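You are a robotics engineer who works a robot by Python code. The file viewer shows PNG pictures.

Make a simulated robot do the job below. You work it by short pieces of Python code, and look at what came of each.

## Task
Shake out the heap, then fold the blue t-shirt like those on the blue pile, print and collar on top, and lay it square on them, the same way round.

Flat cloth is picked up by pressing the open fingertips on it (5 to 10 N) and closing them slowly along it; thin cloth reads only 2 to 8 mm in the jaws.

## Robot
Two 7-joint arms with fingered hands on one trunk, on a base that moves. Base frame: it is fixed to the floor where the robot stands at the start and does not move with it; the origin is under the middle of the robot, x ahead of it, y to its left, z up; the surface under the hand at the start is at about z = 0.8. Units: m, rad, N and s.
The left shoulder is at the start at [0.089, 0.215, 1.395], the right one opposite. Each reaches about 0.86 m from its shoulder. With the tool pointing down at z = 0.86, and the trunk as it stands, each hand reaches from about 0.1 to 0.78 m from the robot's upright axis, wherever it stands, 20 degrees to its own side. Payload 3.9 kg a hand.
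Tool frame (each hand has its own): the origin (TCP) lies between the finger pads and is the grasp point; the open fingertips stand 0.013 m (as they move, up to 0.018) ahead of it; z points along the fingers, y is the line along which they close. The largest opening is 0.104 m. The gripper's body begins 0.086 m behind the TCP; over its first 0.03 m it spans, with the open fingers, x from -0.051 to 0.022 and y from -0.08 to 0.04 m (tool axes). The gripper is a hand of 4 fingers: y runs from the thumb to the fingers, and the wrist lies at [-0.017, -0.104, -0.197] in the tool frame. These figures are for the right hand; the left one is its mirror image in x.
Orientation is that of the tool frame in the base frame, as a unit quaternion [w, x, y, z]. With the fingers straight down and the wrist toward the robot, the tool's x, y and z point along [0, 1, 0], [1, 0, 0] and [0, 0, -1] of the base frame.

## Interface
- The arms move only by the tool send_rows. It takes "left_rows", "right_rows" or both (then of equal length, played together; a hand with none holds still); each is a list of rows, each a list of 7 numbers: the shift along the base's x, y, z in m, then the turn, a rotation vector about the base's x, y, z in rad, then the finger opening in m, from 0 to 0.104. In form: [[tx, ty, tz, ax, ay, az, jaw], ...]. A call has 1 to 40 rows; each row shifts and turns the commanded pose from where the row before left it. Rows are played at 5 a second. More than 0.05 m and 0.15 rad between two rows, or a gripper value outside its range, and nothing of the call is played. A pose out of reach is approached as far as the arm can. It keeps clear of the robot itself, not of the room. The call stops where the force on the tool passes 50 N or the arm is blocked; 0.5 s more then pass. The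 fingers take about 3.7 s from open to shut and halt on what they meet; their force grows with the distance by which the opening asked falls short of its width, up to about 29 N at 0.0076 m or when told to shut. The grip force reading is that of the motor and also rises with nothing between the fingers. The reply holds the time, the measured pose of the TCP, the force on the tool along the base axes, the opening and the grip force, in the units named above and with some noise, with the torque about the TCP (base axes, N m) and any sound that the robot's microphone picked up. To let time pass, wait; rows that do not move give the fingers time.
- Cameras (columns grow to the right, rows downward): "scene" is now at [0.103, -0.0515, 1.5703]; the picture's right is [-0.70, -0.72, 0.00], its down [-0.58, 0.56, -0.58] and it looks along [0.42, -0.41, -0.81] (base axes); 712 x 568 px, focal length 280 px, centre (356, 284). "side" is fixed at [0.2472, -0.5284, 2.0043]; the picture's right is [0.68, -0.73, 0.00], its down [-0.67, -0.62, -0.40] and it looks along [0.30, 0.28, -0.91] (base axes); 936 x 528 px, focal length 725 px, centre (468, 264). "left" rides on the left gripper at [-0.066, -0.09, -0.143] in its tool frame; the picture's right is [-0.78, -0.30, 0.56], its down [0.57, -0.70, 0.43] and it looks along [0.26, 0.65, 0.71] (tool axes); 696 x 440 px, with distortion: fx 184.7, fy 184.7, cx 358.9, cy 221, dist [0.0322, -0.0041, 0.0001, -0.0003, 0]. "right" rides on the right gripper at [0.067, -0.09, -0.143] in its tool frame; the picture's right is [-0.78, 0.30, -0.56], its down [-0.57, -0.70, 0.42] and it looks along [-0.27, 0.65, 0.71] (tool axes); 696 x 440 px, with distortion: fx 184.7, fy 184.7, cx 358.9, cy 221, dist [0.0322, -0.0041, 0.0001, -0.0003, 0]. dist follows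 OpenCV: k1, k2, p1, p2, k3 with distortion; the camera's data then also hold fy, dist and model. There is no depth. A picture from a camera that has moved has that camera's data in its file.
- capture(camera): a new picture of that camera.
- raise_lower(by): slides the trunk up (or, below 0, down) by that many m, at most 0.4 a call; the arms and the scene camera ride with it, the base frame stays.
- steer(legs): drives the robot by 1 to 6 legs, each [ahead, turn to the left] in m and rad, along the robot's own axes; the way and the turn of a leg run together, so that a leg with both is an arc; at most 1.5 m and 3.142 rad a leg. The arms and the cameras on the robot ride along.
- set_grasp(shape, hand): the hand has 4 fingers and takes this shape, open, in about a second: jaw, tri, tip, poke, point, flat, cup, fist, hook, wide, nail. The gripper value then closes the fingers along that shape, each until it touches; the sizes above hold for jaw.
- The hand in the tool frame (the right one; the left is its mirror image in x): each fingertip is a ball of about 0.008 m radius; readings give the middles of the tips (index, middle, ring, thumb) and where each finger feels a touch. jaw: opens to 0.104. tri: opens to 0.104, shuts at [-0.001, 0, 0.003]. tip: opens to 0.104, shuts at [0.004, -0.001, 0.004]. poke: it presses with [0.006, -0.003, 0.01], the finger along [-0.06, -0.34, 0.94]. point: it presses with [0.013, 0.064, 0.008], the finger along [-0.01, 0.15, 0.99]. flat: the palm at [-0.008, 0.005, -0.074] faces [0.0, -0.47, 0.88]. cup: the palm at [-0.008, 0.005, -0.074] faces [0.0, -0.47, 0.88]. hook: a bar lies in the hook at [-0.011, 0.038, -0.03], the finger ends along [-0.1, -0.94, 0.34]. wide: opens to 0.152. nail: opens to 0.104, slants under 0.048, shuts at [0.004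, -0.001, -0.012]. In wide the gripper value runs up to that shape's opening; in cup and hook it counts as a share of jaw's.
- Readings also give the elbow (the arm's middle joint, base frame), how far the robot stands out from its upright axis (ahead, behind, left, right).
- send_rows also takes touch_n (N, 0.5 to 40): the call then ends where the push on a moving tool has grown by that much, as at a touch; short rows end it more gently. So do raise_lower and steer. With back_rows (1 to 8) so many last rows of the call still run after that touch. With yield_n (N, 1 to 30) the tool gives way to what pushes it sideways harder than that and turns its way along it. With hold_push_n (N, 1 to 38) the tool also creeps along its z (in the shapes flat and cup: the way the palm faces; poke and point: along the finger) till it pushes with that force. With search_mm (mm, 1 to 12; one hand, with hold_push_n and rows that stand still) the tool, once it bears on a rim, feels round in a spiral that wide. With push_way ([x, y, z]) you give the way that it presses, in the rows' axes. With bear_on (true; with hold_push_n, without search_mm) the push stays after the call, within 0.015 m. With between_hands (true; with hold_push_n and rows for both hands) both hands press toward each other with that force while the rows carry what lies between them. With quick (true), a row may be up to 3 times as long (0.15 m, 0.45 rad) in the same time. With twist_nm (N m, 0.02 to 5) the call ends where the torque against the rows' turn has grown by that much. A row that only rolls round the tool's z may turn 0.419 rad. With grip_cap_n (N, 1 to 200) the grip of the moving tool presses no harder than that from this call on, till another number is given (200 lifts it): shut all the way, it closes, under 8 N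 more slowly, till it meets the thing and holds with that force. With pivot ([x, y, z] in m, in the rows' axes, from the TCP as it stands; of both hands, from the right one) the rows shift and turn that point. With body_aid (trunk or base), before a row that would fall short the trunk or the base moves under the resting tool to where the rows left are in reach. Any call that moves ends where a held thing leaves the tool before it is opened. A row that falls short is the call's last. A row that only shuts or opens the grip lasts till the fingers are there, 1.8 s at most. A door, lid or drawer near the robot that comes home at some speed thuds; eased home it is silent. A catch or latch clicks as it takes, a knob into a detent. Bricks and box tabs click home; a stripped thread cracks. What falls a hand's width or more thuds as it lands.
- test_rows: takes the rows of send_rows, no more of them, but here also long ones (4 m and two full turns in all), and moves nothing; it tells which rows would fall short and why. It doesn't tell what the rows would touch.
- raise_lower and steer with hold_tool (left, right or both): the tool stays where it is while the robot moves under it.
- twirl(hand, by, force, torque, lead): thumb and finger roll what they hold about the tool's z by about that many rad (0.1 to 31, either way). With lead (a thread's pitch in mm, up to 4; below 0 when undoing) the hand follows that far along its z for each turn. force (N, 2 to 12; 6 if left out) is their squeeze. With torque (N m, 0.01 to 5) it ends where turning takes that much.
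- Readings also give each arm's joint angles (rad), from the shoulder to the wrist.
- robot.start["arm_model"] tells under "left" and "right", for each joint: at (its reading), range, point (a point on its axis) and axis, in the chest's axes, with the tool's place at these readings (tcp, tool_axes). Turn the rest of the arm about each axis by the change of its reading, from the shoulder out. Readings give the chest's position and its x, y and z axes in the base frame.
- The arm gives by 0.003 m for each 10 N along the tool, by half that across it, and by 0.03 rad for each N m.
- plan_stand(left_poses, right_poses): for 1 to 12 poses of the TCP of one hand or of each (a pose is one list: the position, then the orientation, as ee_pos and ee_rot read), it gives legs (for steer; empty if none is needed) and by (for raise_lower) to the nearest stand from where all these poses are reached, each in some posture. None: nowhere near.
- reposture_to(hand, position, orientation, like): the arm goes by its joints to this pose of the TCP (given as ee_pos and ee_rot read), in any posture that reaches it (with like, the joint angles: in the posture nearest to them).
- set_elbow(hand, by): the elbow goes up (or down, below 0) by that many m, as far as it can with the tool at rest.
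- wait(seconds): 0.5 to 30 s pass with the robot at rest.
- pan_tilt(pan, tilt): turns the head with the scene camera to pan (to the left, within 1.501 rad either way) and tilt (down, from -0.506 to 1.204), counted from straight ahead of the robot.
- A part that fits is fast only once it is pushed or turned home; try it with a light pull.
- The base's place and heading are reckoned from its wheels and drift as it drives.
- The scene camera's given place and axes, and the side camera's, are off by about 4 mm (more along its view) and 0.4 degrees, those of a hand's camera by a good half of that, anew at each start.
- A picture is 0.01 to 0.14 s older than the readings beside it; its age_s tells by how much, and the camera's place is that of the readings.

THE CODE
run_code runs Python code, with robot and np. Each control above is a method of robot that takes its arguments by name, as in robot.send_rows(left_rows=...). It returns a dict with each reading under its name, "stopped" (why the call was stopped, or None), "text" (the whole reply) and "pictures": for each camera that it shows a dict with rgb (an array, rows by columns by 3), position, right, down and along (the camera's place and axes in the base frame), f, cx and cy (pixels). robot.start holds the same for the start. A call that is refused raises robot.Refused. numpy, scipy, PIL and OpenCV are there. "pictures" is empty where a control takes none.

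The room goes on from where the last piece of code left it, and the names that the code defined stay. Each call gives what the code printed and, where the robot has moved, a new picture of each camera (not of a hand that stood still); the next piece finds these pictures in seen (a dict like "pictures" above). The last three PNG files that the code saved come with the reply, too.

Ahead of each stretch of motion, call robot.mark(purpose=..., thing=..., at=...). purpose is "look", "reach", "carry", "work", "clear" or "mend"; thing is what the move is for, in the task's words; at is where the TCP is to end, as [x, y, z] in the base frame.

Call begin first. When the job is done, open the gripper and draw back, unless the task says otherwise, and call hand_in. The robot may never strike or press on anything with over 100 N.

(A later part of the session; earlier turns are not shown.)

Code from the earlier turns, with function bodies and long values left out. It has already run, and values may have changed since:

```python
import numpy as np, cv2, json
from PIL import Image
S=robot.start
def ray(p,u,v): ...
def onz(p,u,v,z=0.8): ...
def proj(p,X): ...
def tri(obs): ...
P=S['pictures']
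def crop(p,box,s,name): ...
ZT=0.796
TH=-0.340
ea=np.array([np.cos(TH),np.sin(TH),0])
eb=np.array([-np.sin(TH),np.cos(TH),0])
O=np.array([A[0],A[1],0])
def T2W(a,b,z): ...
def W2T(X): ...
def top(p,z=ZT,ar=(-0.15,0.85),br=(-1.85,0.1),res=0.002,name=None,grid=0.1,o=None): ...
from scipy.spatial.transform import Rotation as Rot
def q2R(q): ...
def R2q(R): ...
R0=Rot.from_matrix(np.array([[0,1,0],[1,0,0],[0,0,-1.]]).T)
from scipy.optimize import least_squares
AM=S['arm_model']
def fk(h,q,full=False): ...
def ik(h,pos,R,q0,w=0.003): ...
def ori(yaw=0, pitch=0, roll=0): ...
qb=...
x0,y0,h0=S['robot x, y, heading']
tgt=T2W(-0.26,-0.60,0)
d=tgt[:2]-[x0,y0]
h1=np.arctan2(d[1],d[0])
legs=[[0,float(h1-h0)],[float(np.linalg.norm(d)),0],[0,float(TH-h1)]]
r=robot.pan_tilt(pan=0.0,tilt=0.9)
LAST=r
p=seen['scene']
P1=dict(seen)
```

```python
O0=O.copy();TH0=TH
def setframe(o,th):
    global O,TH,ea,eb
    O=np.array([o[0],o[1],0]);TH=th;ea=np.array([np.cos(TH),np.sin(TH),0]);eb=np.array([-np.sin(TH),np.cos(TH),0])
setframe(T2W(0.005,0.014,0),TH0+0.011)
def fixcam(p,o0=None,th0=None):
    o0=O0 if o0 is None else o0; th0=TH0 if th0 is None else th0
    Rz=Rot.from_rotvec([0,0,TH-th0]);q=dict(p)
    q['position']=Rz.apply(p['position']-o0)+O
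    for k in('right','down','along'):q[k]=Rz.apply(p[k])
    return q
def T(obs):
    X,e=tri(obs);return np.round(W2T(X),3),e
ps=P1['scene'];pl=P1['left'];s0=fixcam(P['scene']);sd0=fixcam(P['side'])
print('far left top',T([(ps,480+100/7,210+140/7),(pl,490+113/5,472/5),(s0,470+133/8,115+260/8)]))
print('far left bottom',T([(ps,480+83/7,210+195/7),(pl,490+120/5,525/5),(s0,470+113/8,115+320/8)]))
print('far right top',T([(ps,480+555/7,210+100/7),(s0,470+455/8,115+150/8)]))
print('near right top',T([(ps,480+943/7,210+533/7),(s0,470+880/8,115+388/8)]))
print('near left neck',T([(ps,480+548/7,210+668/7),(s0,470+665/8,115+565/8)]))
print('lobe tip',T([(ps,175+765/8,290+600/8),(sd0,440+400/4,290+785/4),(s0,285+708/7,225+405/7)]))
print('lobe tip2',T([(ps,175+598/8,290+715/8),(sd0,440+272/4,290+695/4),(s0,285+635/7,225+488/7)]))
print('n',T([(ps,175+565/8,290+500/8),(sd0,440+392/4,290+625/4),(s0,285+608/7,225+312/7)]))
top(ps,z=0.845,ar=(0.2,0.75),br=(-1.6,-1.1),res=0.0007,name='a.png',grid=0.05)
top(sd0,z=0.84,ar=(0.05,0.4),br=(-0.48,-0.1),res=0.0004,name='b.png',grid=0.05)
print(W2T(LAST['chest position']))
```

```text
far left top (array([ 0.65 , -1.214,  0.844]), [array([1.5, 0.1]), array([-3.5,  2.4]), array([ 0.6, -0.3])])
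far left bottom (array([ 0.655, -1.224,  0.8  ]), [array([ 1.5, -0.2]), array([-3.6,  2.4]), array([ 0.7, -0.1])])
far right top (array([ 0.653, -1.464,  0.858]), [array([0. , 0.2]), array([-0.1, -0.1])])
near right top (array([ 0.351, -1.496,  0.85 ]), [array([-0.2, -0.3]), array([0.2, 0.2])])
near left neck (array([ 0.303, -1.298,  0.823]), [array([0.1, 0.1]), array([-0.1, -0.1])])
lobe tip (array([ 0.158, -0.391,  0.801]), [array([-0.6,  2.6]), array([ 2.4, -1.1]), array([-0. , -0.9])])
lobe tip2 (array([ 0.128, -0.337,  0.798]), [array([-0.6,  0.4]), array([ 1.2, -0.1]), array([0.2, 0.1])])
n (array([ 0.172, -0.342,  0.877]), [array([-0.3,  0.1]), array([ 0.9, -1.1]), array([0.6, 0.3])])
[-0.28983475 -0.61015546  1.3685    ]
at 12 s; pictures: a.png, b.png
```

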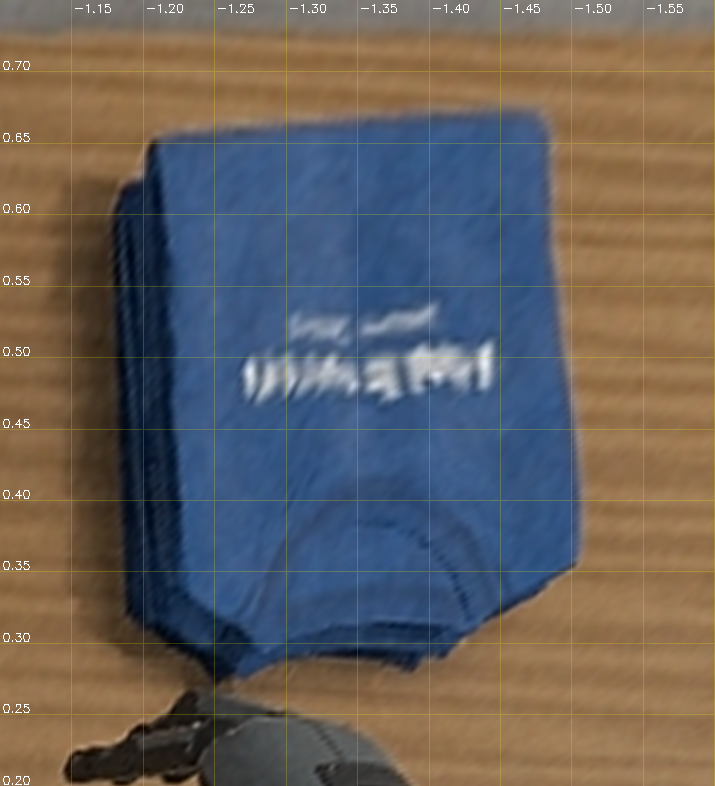

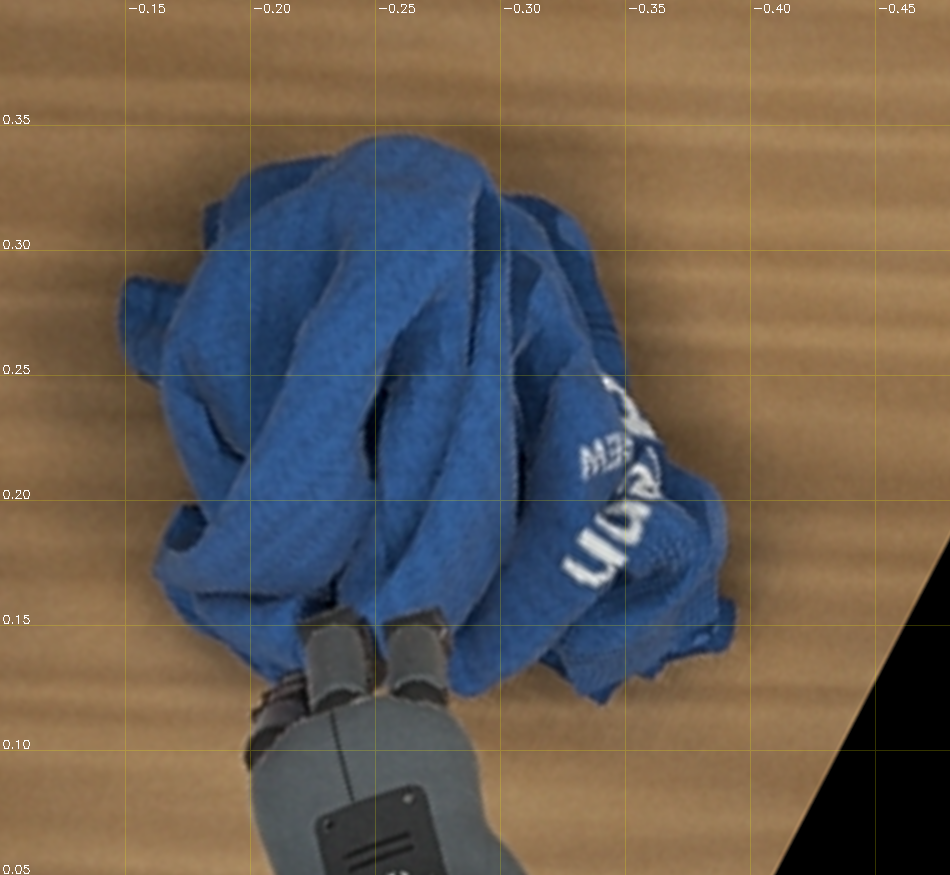

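```python
from scipy.interpolate import CubicSpline, PchipInterpolator
from scipy.spatial.transform import RotationSpline, Slerp
def OT(yaw=0,pitch=0,roll=0): return Rot.from_rotvec([0,0,TH])*ori(yaw,pitch,roll)
JAW={'left':0.104,'right':0.104}
def cur(h): return np.array(LAST[h+'_ee_pos']),q2R(LAST[h+'_ee_rot'])
def st(r=None):
    r=r or LAST
    print('t',r['time_s'],'stopped',r['stopped'],'chest',np.round(W2T(r['chest position']),3),'head',round(r['robot x, y, heading'][2]-TH,3))
    for h in('left','right'):
        print(' ',h,np.round(W2T(r[h+'_ee_pos']),4),'F',r[h+'_force'],'w',r[h+'_gripper_width'],'g',r[h+'_gripper_force'],'q',r[h+'_joint angles'],'elb',np.round(W2T(r[h+'_elbow']),2))
    for l in r['text'].split('\n'):
        if not any(l.startswith(k) for k in ('time_s','left_ee','right_ee','left_force','right_force','left_ft','right_ft','left_grip','right_grip','left_shape','right_shape','left_fingertips','right_fingertips','left_joint','right_joint','left_elbow','right_elbow','trunk tr','robot x','stands','chest','head pan')): print('  >',l)
def plan(L=None,R=None,v=0.04,w=0.12,n=None,ease=True):
    """waypoints (abz in table frame or None, Rot or None, jaw or None); both lists equal in length"""
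    W={}
    for h,wp in(('left',L),('right',R)):
        if wp is None: continue
        p,r=cur(h);ps=[p];rs=[r];js=[JAW[h]]
        for a in wp:
            a=list(a)+[None]*(3-len(a))
            ps.append(ps[-1] if a[0] is None else T2W(*a[0]));rs.append(rs[-1] if a[1] is None else a[1]);js.append(js[-1] if a[2] is None else a[2])
        W[h]=(np.array(ps),Rot.concatenate(rs),np.array(js))
    m=len(next(iter(W.values()))[0])-1
    dt=np.array([max(max(np.linalg.norm(ps[i+1]-ps[i])/v,(rs[i+1]*rs[i].inv()).magnitude()/w,0.5) for ps,rs,js in W.values()) for i in range(m)])
    t=np.r_[0,np.cumsum(dt)]
    N=n or int(np.ceil(t[-1]+(1.5 if ease else 0)))
    while True:
        wt=np.ones(N)
        if ease and N>=5: wt[0]=wt[-1]=0.4;wt[1]=wt[-2]=0.8
        s=np.r_[0,np.cumsum(wt)]/wt.sum()*t[-1];s[-1]=t[-1]
        out={};ok=True
        for h,(ps,rs,js) in W.items():
            pp=PchipInterpolator(t,ps)(s);rr=Slerp(t,rs)(s);jj=np.interp(s,t,js)
            rows=np.c_[np.diff(pp,axis=0),(rr[1:]*rr[:-1].inv()).as_rotvec(),jj[1:]]
            if np.linalg.norm(rows[:,:3],axis=1).max()>0.0495 or np.linalg.norm(rows[:,3:6],axis=1).max()>0.148: ok=False
            out[h+'_rows']=rows.tolist()
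        if ok: return out
        N+=1
def test(rows):
    N=len(next(iter(rows.values())))
    if N>40:
        k=int(np.ceil(N/40));rr={}
        for h,rw in rows.items():
            rw=np.array(rw);o=[]
            for i in range(0,N,k):
                c=rw[i:i+k];Rr=Rot.identity()
                for x in c:Rr=Rot.from_rotvec(x[3:6])*Rr
                o.append(list(c[:,:3].sum(0))+list(Rr.as_rotvec())+[c[-1,6]])
            rr[h]=o
        rows=rr
    t=robot.test_rows(**rows)['text'];print('test',N,t);return t
def send(rows,quiet=False,**kw):
    global LAST
    N=len(next(iter(rows.values())));k=int(np.ceil(N/40));c=int(np.ceil(N/k))
    for i in range(0,N,c):
        LAST=robot.send_rows(**{h:r[i:i+c] for h,r in rows.items()},**kw)
        for h,r in rows.items(): JAW[h[:-5]]=r[i:i+c][-1][6]
        if LAST['stopped']: break
    if not quiet: st()
    return LAST
def mark(p,t,abz): robot.mark(purpose=p,thing=t,at=[float(x) for x in T2W(*abz)])
rows=plan(L=[((0.16,-0.42,1.03),OT(-0.75),0.095),((0.143,-0.362,0.91),OT(-0.98),0.09)])
t=test(rows)
```

```text
test 15 left hand would fall short: row 11, 12 (row 11: joint 3, 7 at its end (1 is at the shoulder); short by 0.007 m and 0.017 rad; another posture of the arm reaches the last pose; with body_aid the robot looks for a place from which the rows are in reach)
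left fingertips at the last pose, as now bent (base frame): [[0.448, -0.532, 0.907], [0.47, -0.527, 0.906], [0.493, -0.521, 0.91], [0.428, -0.414, 0.909]]
at 12 s; pictures: scene, side
```

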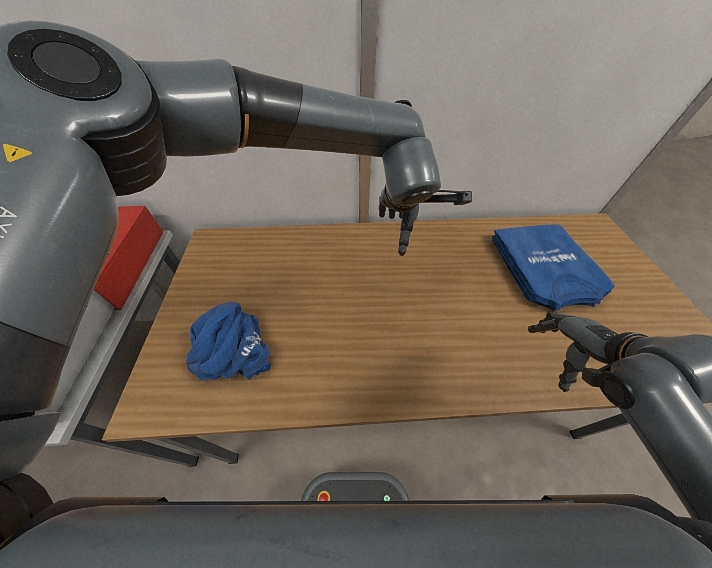

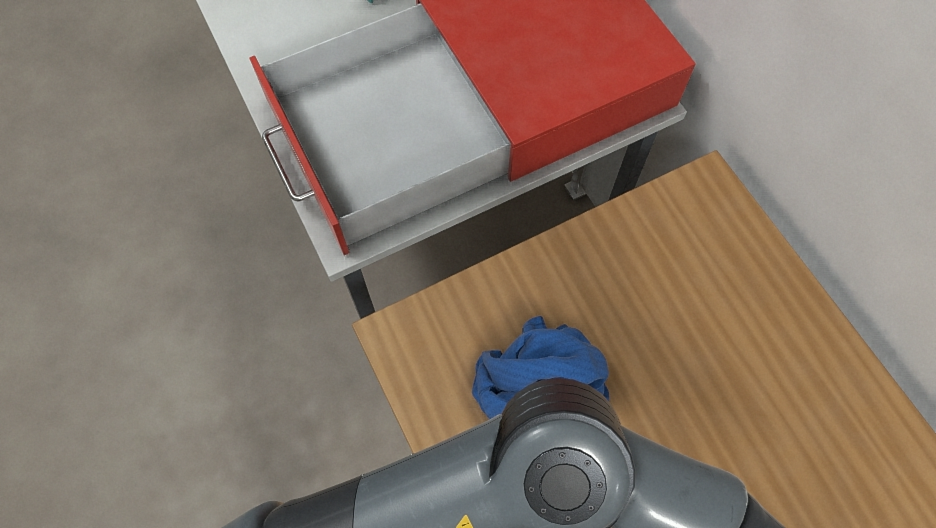

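```python
def chestT(r=None):
    r=r or LAST
    return np.array(r['chest position']),np.array(r['chest axes']).T
def ikT(h,abz,R,q0,dz=0,w=0.003,ch=None):
    c,Rc=ch or chestT();c=c+[0,0,dz]
    return ik(h,Rc.T@(T2W(*abz)-c),Rc.T@R.as_matrix(),np.array(q0,float),w)
def elb(h,q,dz=0):
    c,Rc=chestT();return np.round(W2T(c+[0,0,dz]+Rc@fk(h,q,True)[2][3]),2)
print(W2T(chestT()[0]+chestT()[1]@fk('left',LAST['left_joint angles'])[0]),W2T(LAST['left_ee_pos']))
for q0 in ([0,0.6,0,1.8,0,-0.8,0],[0,0.9,-0.5,1.8,0.5,-0.8,0],[-0.3,0.7,-0.28,2.0,-0.6,-1.1,-0.27]):
  for z in (0.99,0.81):
    q,e,er=ikT('left',(0.143,-0.362,z),OT(-0.98),q0);print(z,np.round(q,2),round(e,4),round(er,3),elb('left',q))
```

```text
[ 0.30843833 -0.743687    1.16259296] [ 0.3079701  -0.74430141  1.1625    ]
0.99 [-0.28  0.7  -0.01  2.22  1.05 -1.26 -0.59] 0.0 0.0 [-0.25 -0.2   1.15]
0.81 [-0.21  0.56 -0.23  1.74  1.   -0.94 -0.91] 0.0 0.0 [-0.23 -0.24  1.12]
0.99 [-0.28  1.09 -0.15  2.24  1.21 -0.94 -0.45] 0.0001 0.0 [-0.23 -0.14  1.23]
0.81 [-0.1   0.91 -0.56  1.76  1.16 -0.63 -0.7 ] 0.0001 0.0 [-0.19 -0.17  1.18]
0.99 [-0.25  0.46  0.07  2.22  0.94 -1.45 -0.7 ] 0.0001 0.0 [-0.24 -0.26  1.11]
0.81 [-0.22  0.4  -0.1   1.73  0.91 -1.06 -1.  ] 0.0001 0.0 [-0.24 -0.28  1.1 ]
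at 12 s; pictures: none, as the robot has not moved
```

```python
def repo(h,abz,R,like):
    global LAST
    LAST=robot.reposture_to(hand=h,position=[float(x) for x in T2W(*abz)],orientation=[float(x) for x in R2q(R)],like=[float(x) for x in like]);st()
mark('reach','heap (blue t-shirt), at its collar',(0.143,-0.362,0.81))
repo('left',(0.143,-0.362,0.96),OT(-0.98),[-0.25,0.8,-0.15,2.15,1.1,-1.1,-0.6])
```

```text
t 16.4 stopped None chest [-0.29  -0.61   1.368] head -0.062
  left [ 0.1426 -0.3629  0.9599] F [0.1, -0.2, -0.3] w 0.1037 g 0.1 q [-0.286, 0.833, -0.113, 2.168, 1.093, -1.08, -0.579] elb [-0.24 -0.18  1.17]
  right [ 0.049  -1.0196  1.055 ] F [0.0, 0.2, 0.1] w 0.1037 g 0.1 q [-0.698, 0.73, 0.281, 2.492, 0.656, -1.122, 0.274] elb [-0.4  -1.01  1.2 ]
at 16 s; pictures: scene, left, side
```

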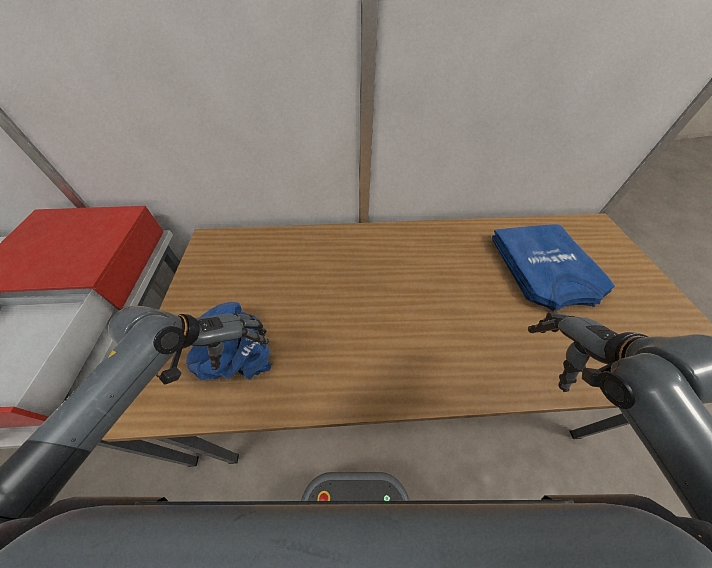

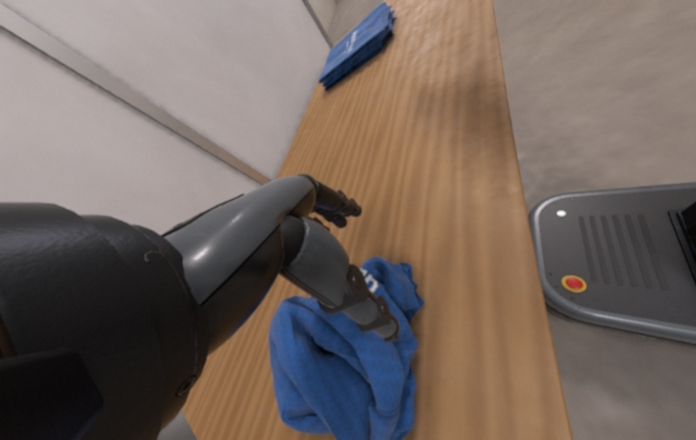

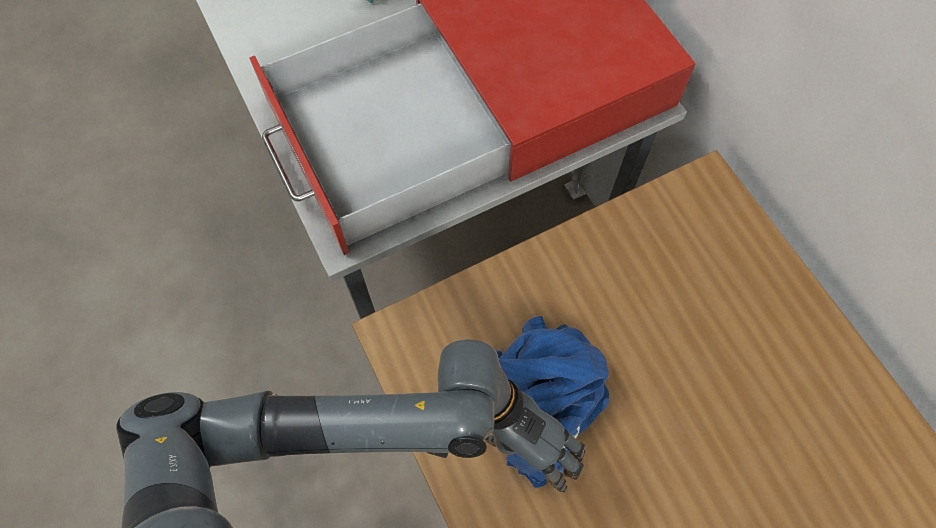

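```python
send(plan(L=[((0.143,-0.364,0.83),OT(-0.98),0.09)]))
send({'left_rows':[[0,0,-0.005,0,0,0,0.09]]*6},touch_n=3)
print(LAST['left_fingertips'])
pic=robot.capture(camera='left')['pictures']['left'];Image.fromarray(pic['rgb']).save('a.png')
```

```text
t 18.0 stopped None chest [-0.29  -0.61   1.368] head -0.062
  left [ 0.1432 -0.3634  0.8296] F [0.0, -0.3, -0.2] w 0.0907 g 0.1 q [-0.202, 0.705, -0.309, 1.808, 1.052, -0.874, -0.792] elb [-0.23 -0.21  1.14]
  right [ 0.0491 -1.0197  1.055 ] F [0.0, 0.3, 0.0] w 0.1037 g 0.1 q [-0.698, 0.73, 0.281, 2.492, 0.656, -1.122, 0.274] elb [-0.4  -1.01  1.2 ]
  > left joints allow a turn about the tool's z of: [4.014, -1.222]
t 19.4 stopped stopped in row 5 (left hand): the force on the tool changed by as much as was asked; the commanded pose now lies on the row's line, as far along as the tool got chest [-0.29  -0.61   1.368] head -0.062
  left [ 0.1438 -0.3638  0.8163] F [0.4, 0.1, 1.2] w 0.091 g 0.2 q [-0.19, 0.691, -0.325, 1.763, 1.059, -0.85, -0.822] elb [-0.22 -0.21  1.14]
  right [ 0.0493 -1.0197  1.0549] F [-0.1, 0.4, 0.0] w 0.1037 g 0.1 q [-0.698, 0.73, 0.281, 2.492, 0.656, -1.122, 0.274] elb [-0.4  -1.01  1.2 ]
  > left_touch: [-, [0.0161, 0.0535, 0.0127], -, -]
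  > left joints allow a turn about the tool's z of: [4.014, -1.047]
  > stopped in row 5 (left hand): the force on the tool changed by as much as was asked; the commanded pose now lies on the row's line, as far along as the tool got
[[-0.012, 0.0526, 0.004], [0.0109, 0.053, 0.0037], [0.0342, 0.0525, 0.0004], [0.0, -0.0536, 0.0032]]
at 19 s; pictures: scene, left, side, a.png
```

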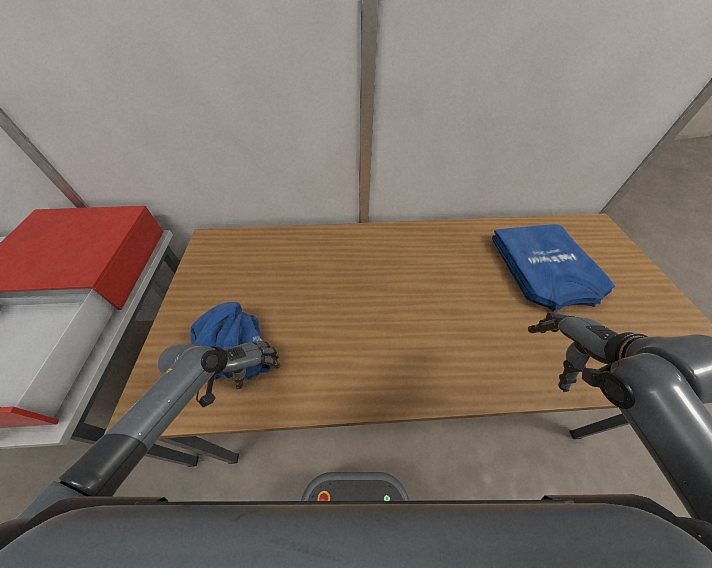

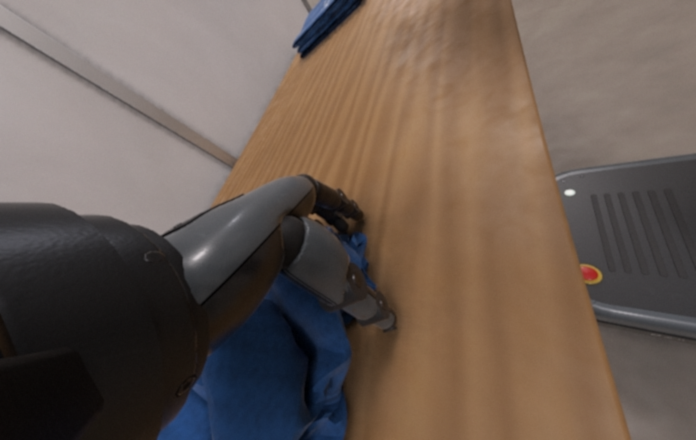

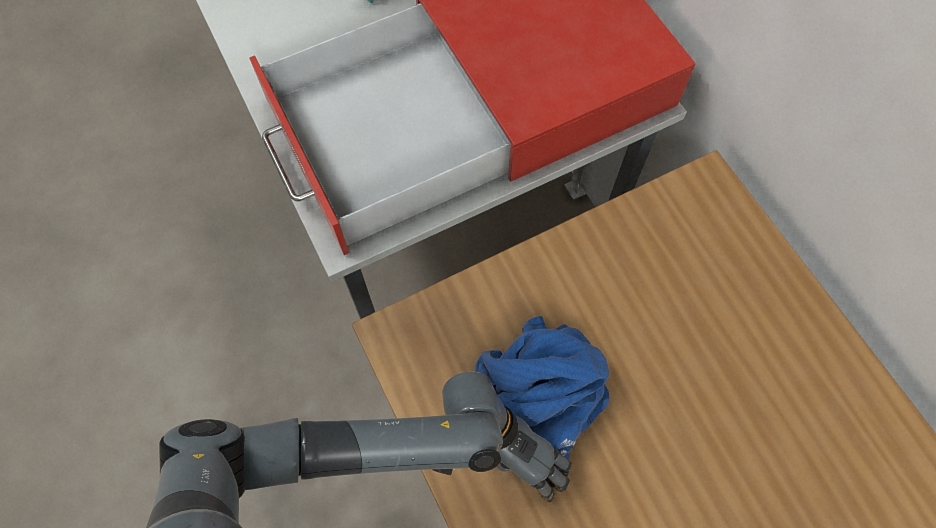

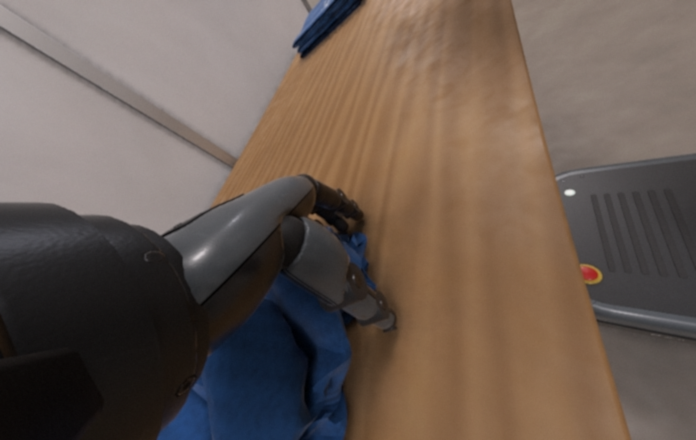

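```python
ZT=0.802
d=(0.83*ea+0.55*eb)*0.012
rows=[[d[0]/4,d[1]/4,0.0005,0,0,0,j] for j in (0.08,0.07,0.06,0.05)]+[[0,0,0,0,0,0,0.0]]+[[0,0,0,0,0,0,0.0]]*2
send({'left_rows':rows})
print(LAST['left_fingertips'])
```

```text
t 21.7 stopped None chest [-0.29  -0.61   1.368] head -0.062
  left [ 0.1529 -0.3566  0.819 ] F [-0.1, -0.4, 1.3] w 0.0111 g 28.7 q [-0.162, 0.7, -0.318, 1.738, 1.086, -0.864, -0.834] elb [-0.22 -0.21  1.14]
  right [ 0.0492 -1.0198  1.055 ] F [0.0, 0.2, 0.1] w 0.1037 g 0.1 q [-0.698, 0.73, 0.281, 2.492, 0.656, -1.122, 0.274] elb [-0.4  -1.01  1.2 ]
  > left_mean force: [-0.06, -0.19, 0.71]
  > right_mean force: [-0.05, 0.2, 0.09]
  > left joints allow a turn about the tool's z of: [4.014, -1.222]
[[-0.0083, 0.0114, 0.0025], [0.0111, 0.0139, 0.0036], [0.0297, 0.0112, 0.0011], [-0.0016, -0.004, -0.0007]]
at 22 s; pictures: scene, left, side
```

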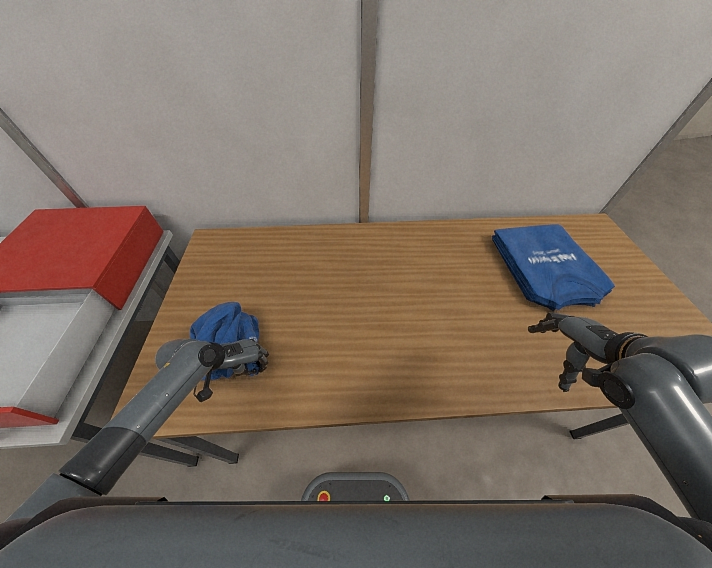

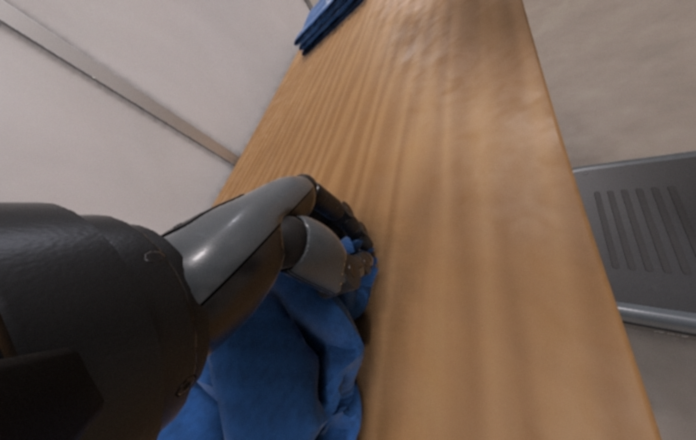

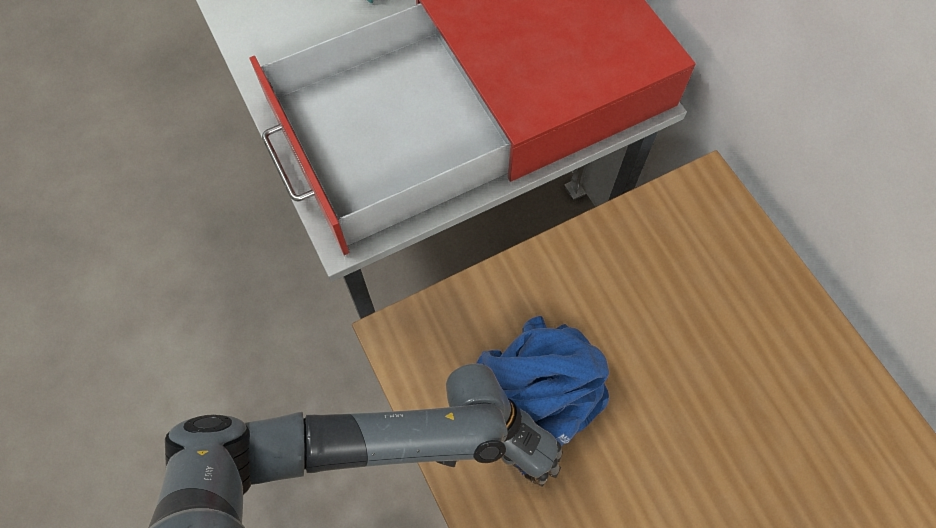

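```python
rows=plan(L=[((0.19,-0.36,1.0),OT(-0.9,0.1),0),((0.27,-0.42,1.35),OT(-0.7,0.7),0),((0.31,-0.48,1.63),OT(-0.6,1.2),0)],v=0.045)
t=test(rows)
q=LAST['left_joint angles']
for abz,R in [((0.19,-0.36,1.0),OT(-0.9,0.1)),((0.27,-0.42,1.35),OT(-0.7,0.7)),((0.31,-0.48,1.63),OT(-0.6,1.2))]:
    q,e,er=ikT('left',abz,R,q);print(np.round(q,2),e,er,elb('left',q))
```

```text
test 21 every row is in reach
left fingertips at the last pose, as now bent (base frame): [[0.563, -0.648, 1.639], [0.578, -0.637, 1.641], [0.592, -0.623, 1.64], [0.562, -0.636, 1.626]]
[-0.19  0.83 -0.05  2.13  1.16 -1.07 -0.52] 2.4403872203020006e-05 4.188359969751216e-05 [-0.22 -0.18  1.17]
[ 0.2   0.81  0.27  2.35  1.22 -1.06  0.02] 2.2553322781720686e-05 7.746071726832586e-05 [-0.11 -0.19  1.19]
[ 0.91  0.7   0.09  2.11  0.78 -0.98  0.35] 3.9318267280319925e-05 0.0001241704023140829 [ 0.04 -0.26  1.28]
at 22 s; pictures: scene, side
```

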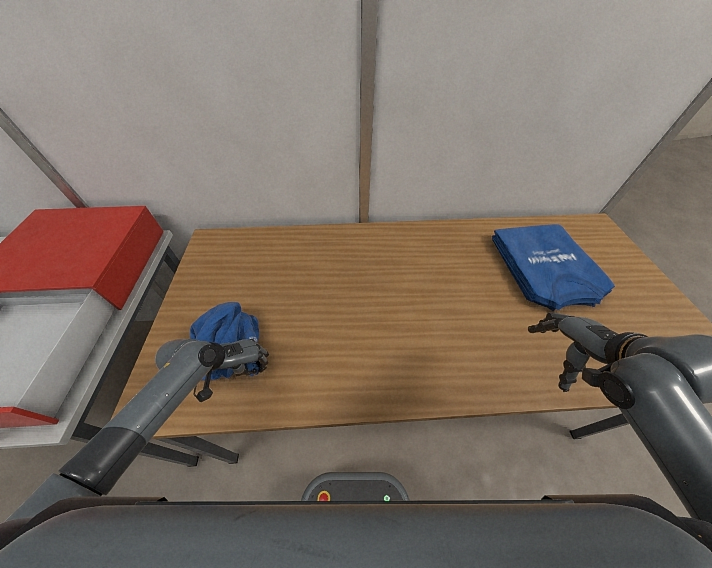

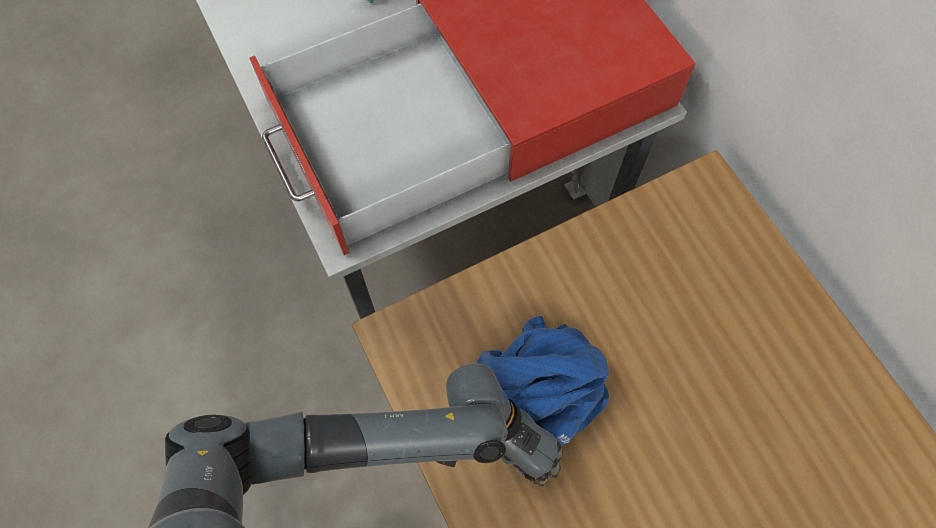

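```python
mark('work','shake out the heap',(0.31,-0.48,1.63))
send(rows)
LAST=robot.pan_tilt(pan=0.06,tilt=0.6)
```

```text
t 26.4 stopped None chest [-0.29  -0.61   1.369] head -0.062
  left [ 0.3104 -0.4798  1.6296] F [-0.8, 0.2, -1.1] w 0.0041 g 29.3 q [0.881, 0.819, 0.038, 2.115, 0.805, -0.895, 0.442] elb [ 0.03 -0.23  1.29]
  right [ 0.0494 -1.0197  1.0549] F [-0.1, 0.1, 0.1] w 0.1037 g 0.1 q [-0.698, 0.73, 0.281, 2.492, 0.656, -1.122, 0.274] elb [-0.4  -1.01  1.2 ]
  > left joints allow a turn about the tool's z of: [3.491, -1.571]
at 28 s; pictures: scene, left, side
```

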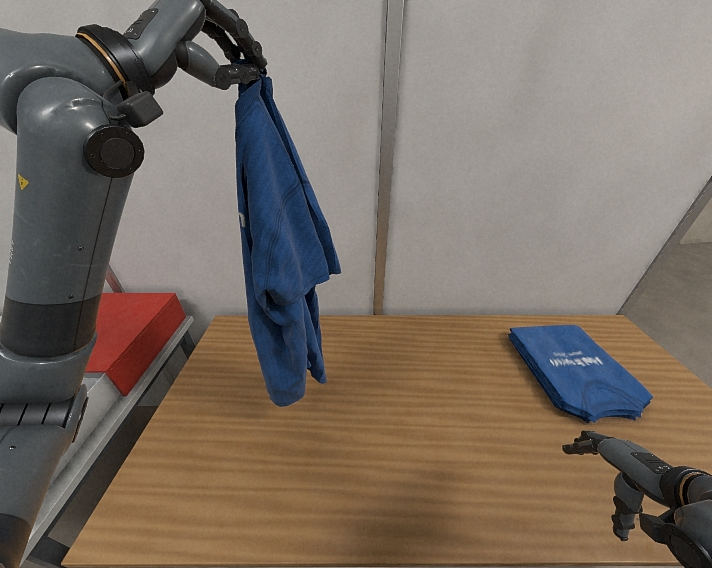

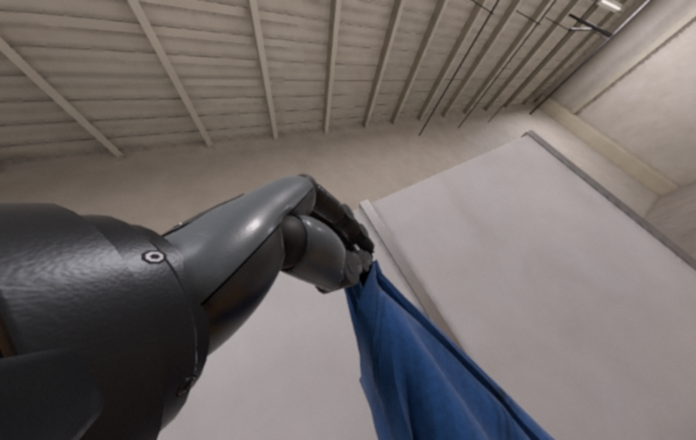

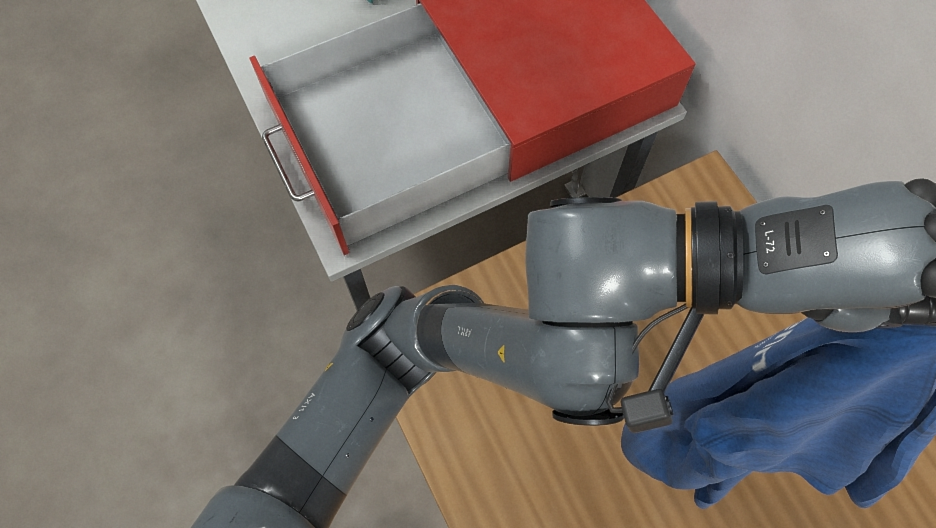

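```python
P2={c:robot.capture(camera=c)['pictures'][c] for c in ('scene','side','right','left')}
def enh(p,box,s,name,g=1.6):
    im=Image.fromarray(p['rgb']).crop(box);im=im.resize((int(im.width*s),int(im.height*s)),Image.BICUBIC)
    a=np.asarray(im).astype(float);a=np.clip(a*g,0,255).astype(np.uint8);Image.fromarray(a).save(name)
enh(P2['scene'],(200,50,370,420),3.5,'a.png')
enh(P2['side'],(610,300,936,528),4,'b.png')
enh(P2['right'],(0,0,696,440),1.5,'c.png',1.2)
```

```text
at 30 s; pictures: a.png, b.png, c.png
```

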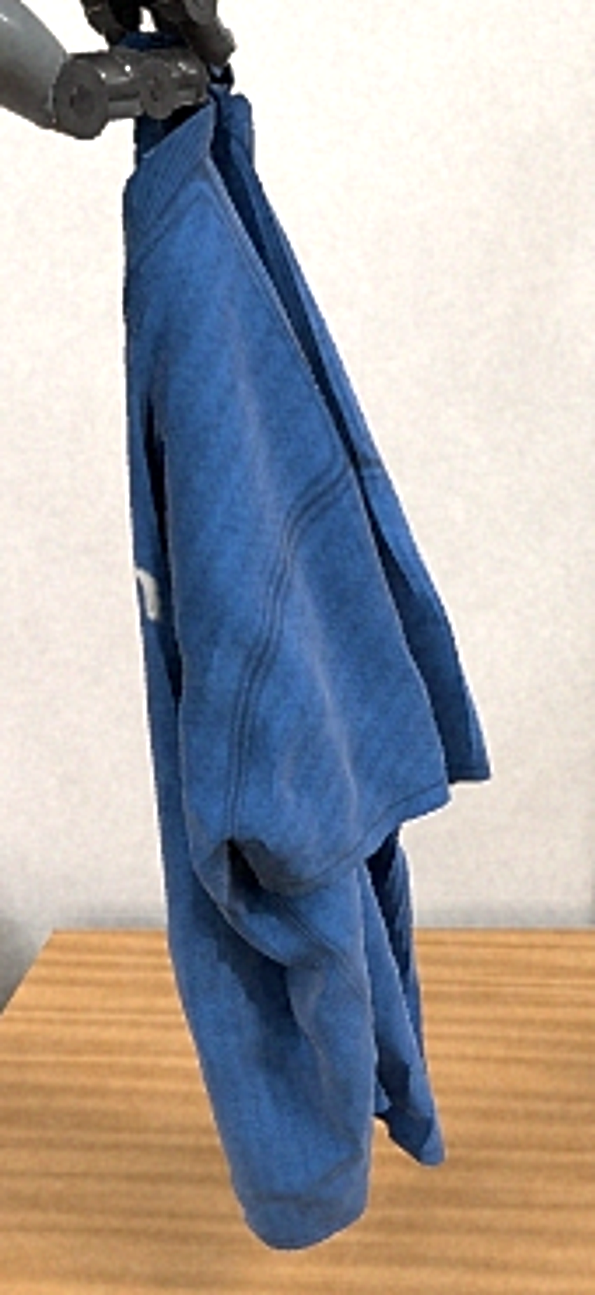

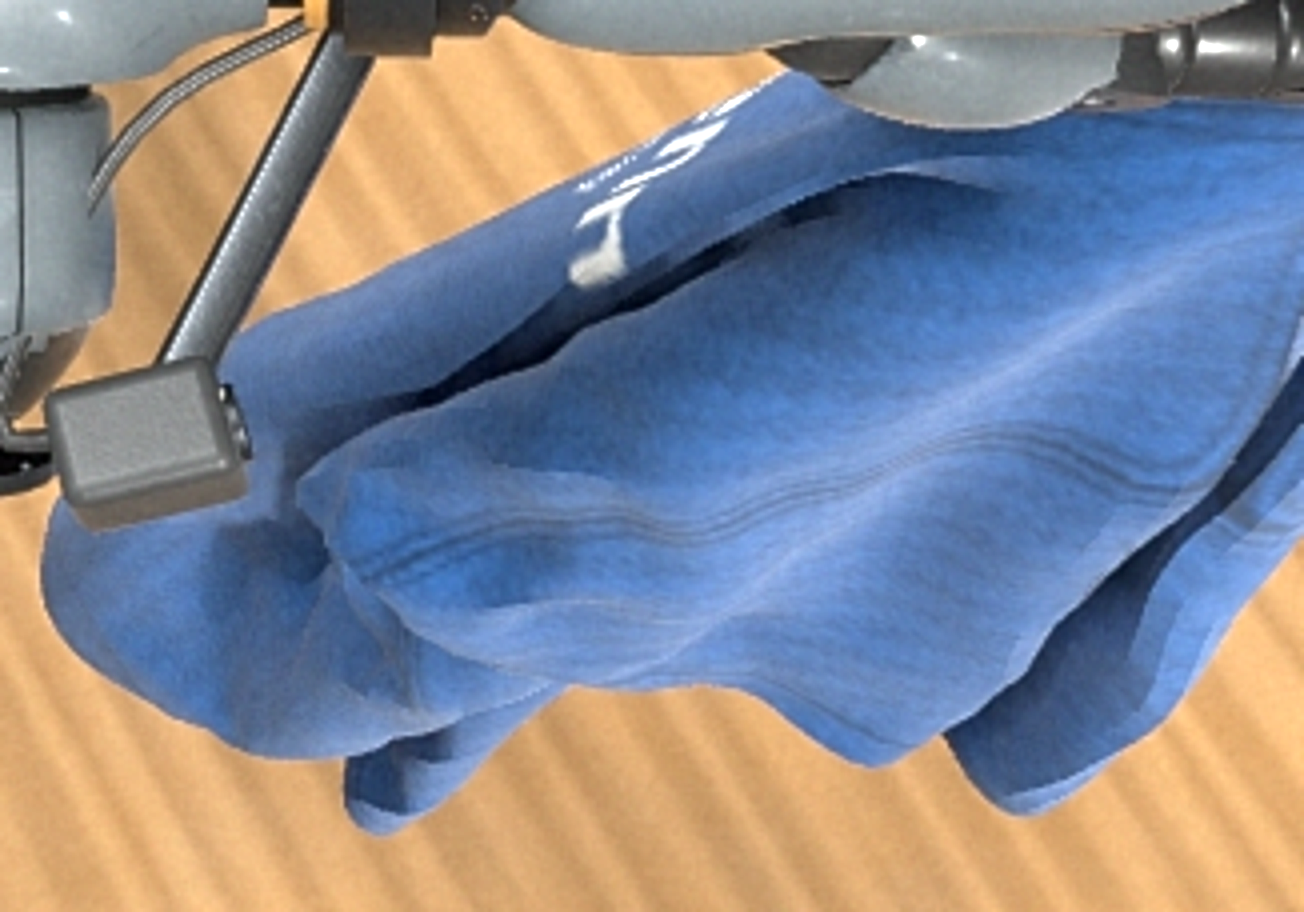

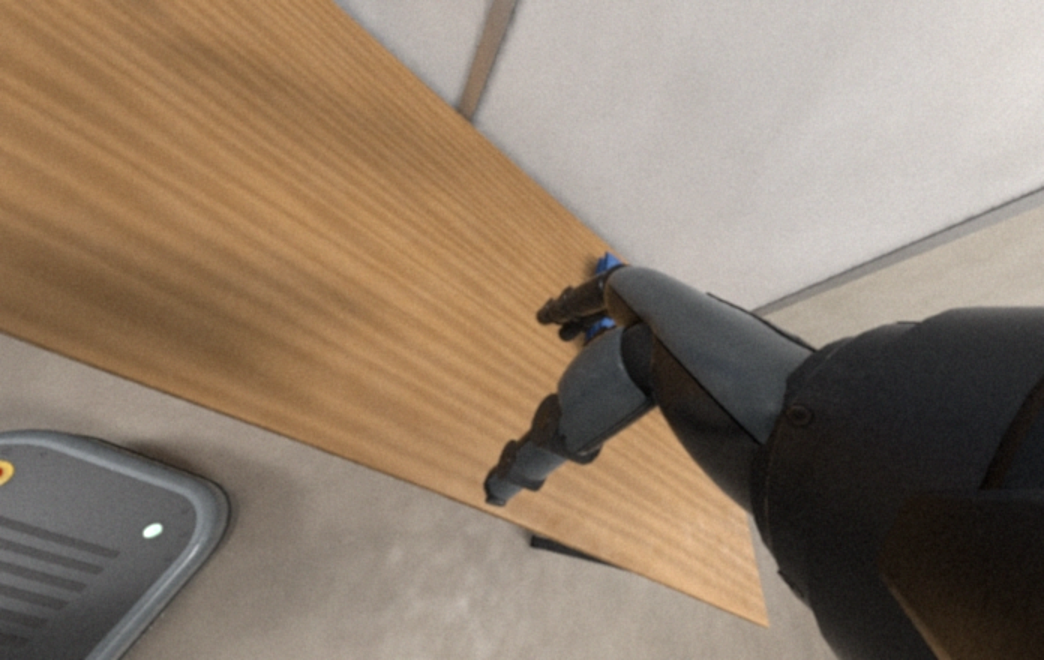

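```python
ps=P2['scene'];sd=fixcam(P2['side'])
def A_(x,y): return (ps,200+x/3.5-0.5,50+y/3.5-0.5)
def B_(x,y): return (sd,610+x/4-0.5,300+y/4-0.5)
for n,a,b in [('near sh',(352,465),(1205,485)),('far sh',(383,467),(1290,550)),('near tip',(449,800),(880,766)),('far tip',(490,778),(1020,812)),('armpit',(235,838),(365,580)),('n',(150,600),(598,265)),('far hem',(440,1162),(380,832)),('near hem',(290,1248),(45,580)),('near hem r',(365,1215),(290,757))]:
    print(n,T([A_(*a),B_(*b)]))
print(proj(ps,LAST['left_ee_pos']))
```

```text
near sh (array([ 0.321, -0.519,  1.478]), [array([-1. ,  0.4]), array([2.3, 1.6])])
far sh (array([ 0.327, -0.534,  1.476]), [array([-0.2,  0.1]), array([0.3, 0.2])])
near tip (array([ 0.328, -0.553,  1.286]), [array([-0.6,  0.2]), array([1.3, 0.9])])
far tip (array([ 0.35 , -0.576,  1.288]), [array([-0.5,  0.2]), array([1.1, 0.8])])
armpit (array([ 0.23 , -0.461,  1.328]), [array([-1.1,  0.5]), array([1.9, 1.1])])
n (array([ 0.271, -0.431,  1.432]), [array([-0.7,  0.2]), array([1.3, 0.7])])
far hem (array([ 0.316, -0.53 ,  0.968]), [array([-0.4,  0.2]), array([0.7, 0.4])])
near hem (array([ 0.281, -0.408,  0.904]), [array([-2.9,  1.7]), array([5. , 2.7])])
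near hem r (array([ 0.305, -0.484,  0.931]), [array([ 4.5, -3. ]), array([-9.3, -4.6])])
[[254.13595051  65.16594642]]
at 30 s; pictures: none, as the robot has not moved
```

```python
def OZY(z,y):
    z=np.array(z,float);z/=np.linalg.norm(z);y=np.array(y,float);y-=z*(y@z);y/=np.linalg.norm(y)
    return Rot.from_rotvec([0,0,TH])*Rot.from_matrix(np.c_[np.cross(y,z),y,z])
zR=np.array([0.35,0.90,-0.26]);yR=np.array([0.933,-0.365,0]);RR=OZY(zR,yR)
J=np.array([0.271,-0.528,1.446]);pre=J-0.10*zR+0.02*yR
print(pre)
q,e,er=ikT('right',pre,RR,LAST['right_joint angles']);print(np.round(q,2),e,er,elb('right',q))
q,e,er=ikT('left',(0.30,-0.48,1.60),OT(-1.45,1.2),LAST['left_joint angles']);print(np.round(q,2),e,er,elb('left',q))
Rm=Slerp([0,1],Rot.concatenate([cur('right')[1],RR]))(0.55)
rows=plan(L=[((0.305,-0.48,1.61),OT(-1.15,1.2),0),((0.30,-0.48,1.60),OT(-1.45,1.2),0)],R=[((0.2,-0.85,1.3),Rm,0.08),(pre,RR,0.06)])
t=test(rows)
```

```text
[ 0.25466 -0.6253   1.472  ]
[ 0.75 -0.06 -0.21  2.27  0.23 -1.57  1.54] 7.463327911517195e-05 0.00026581353165761555 [-0.01 -0.8   1.17]
[ 1.1   0.46  0.48  1.55  1.79 -1.45 -0.4 ] 5.7334190986622944e-05 0.0002697912126416539 [ 0.08 -0.32  1.3 ]
test 18 every row is in reach
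left fingertips at the last pose, as now bent (base frame): [[0.545, -0.64, 1.609], [0.563, -0.645, 1.611], [0.584, -0.641, 1.604], [0.555, -0.633, 1.599]]
right fingertips at the last pose, as now bent (base frame): [[0.514, -0.79, 1.483], [0.511, -0.795, 1.461], [0.505, -0.803, 1.438], [0.419, -0.718, 1.472]]
at 30 s; pictures: scene, side
```

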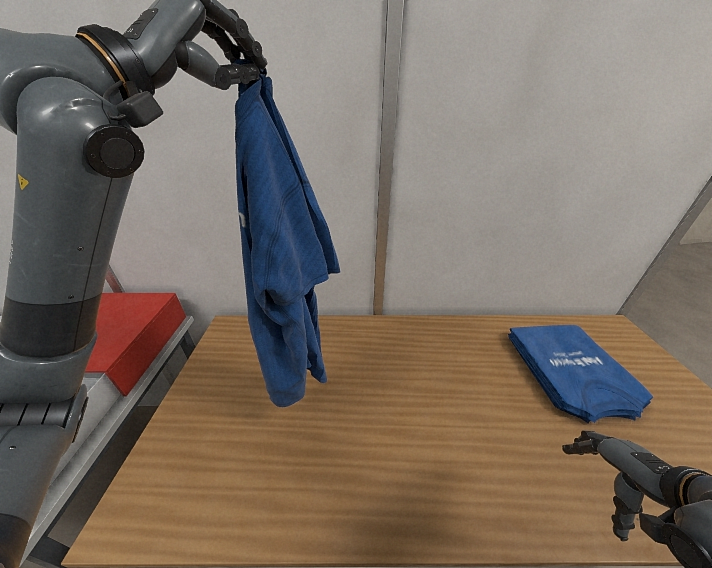

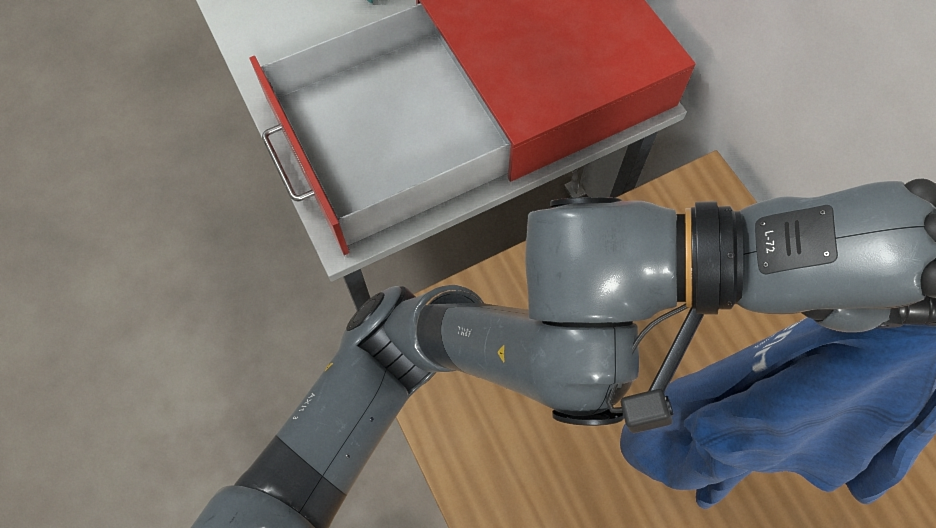

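```python
mark('reach','right shoulder of the blue t-shirt',J)
send(rows)
import time
time.sleep(2.0)
def snap(cs=('scene','side','right','left')): return {c:robot.capture(camera=c)['pictures'][c] for c in cs}
P3=snap()
enh(P3['scene'],(200,50,420,420),3.5,'a.png')
enh(P3['side'],(610,300,936,528),4,'b.png')
enh(P3['right'],(200,0,600,440),2.5,'c.png',1.5)
```

```text
t 34.3 stopped None chest [-0.29  -0.61   1.368] head -0.062
  left [ 0.3003 -0.48    1.6002] F [-0.6, 0.0, -1.3] w 0.0022 g 29.0 q [1.037, 0.654, 0.309, 1.531, 2.018, -1.276, -0.459] elb [ 0.06 -0.27  1.3 ]
  right [ 0.2551 -0.6254  1.4721] F [-0.1, 0.3, -0.6] w 0.0613 g 0.1 q [0.815, 0.564, -0.387, 2.321, 0.511, -1.307, 2.014] elb [-0.   -0.96  1.23]
  > left joints allow a turn about the tool's z of: [1.047, -3.316]
  > right joints allow a turn about the tool's z of: [1.222, -6.283]
at 35 s; pictures: scene, right, left, side, a.png, b.png, c.png
```

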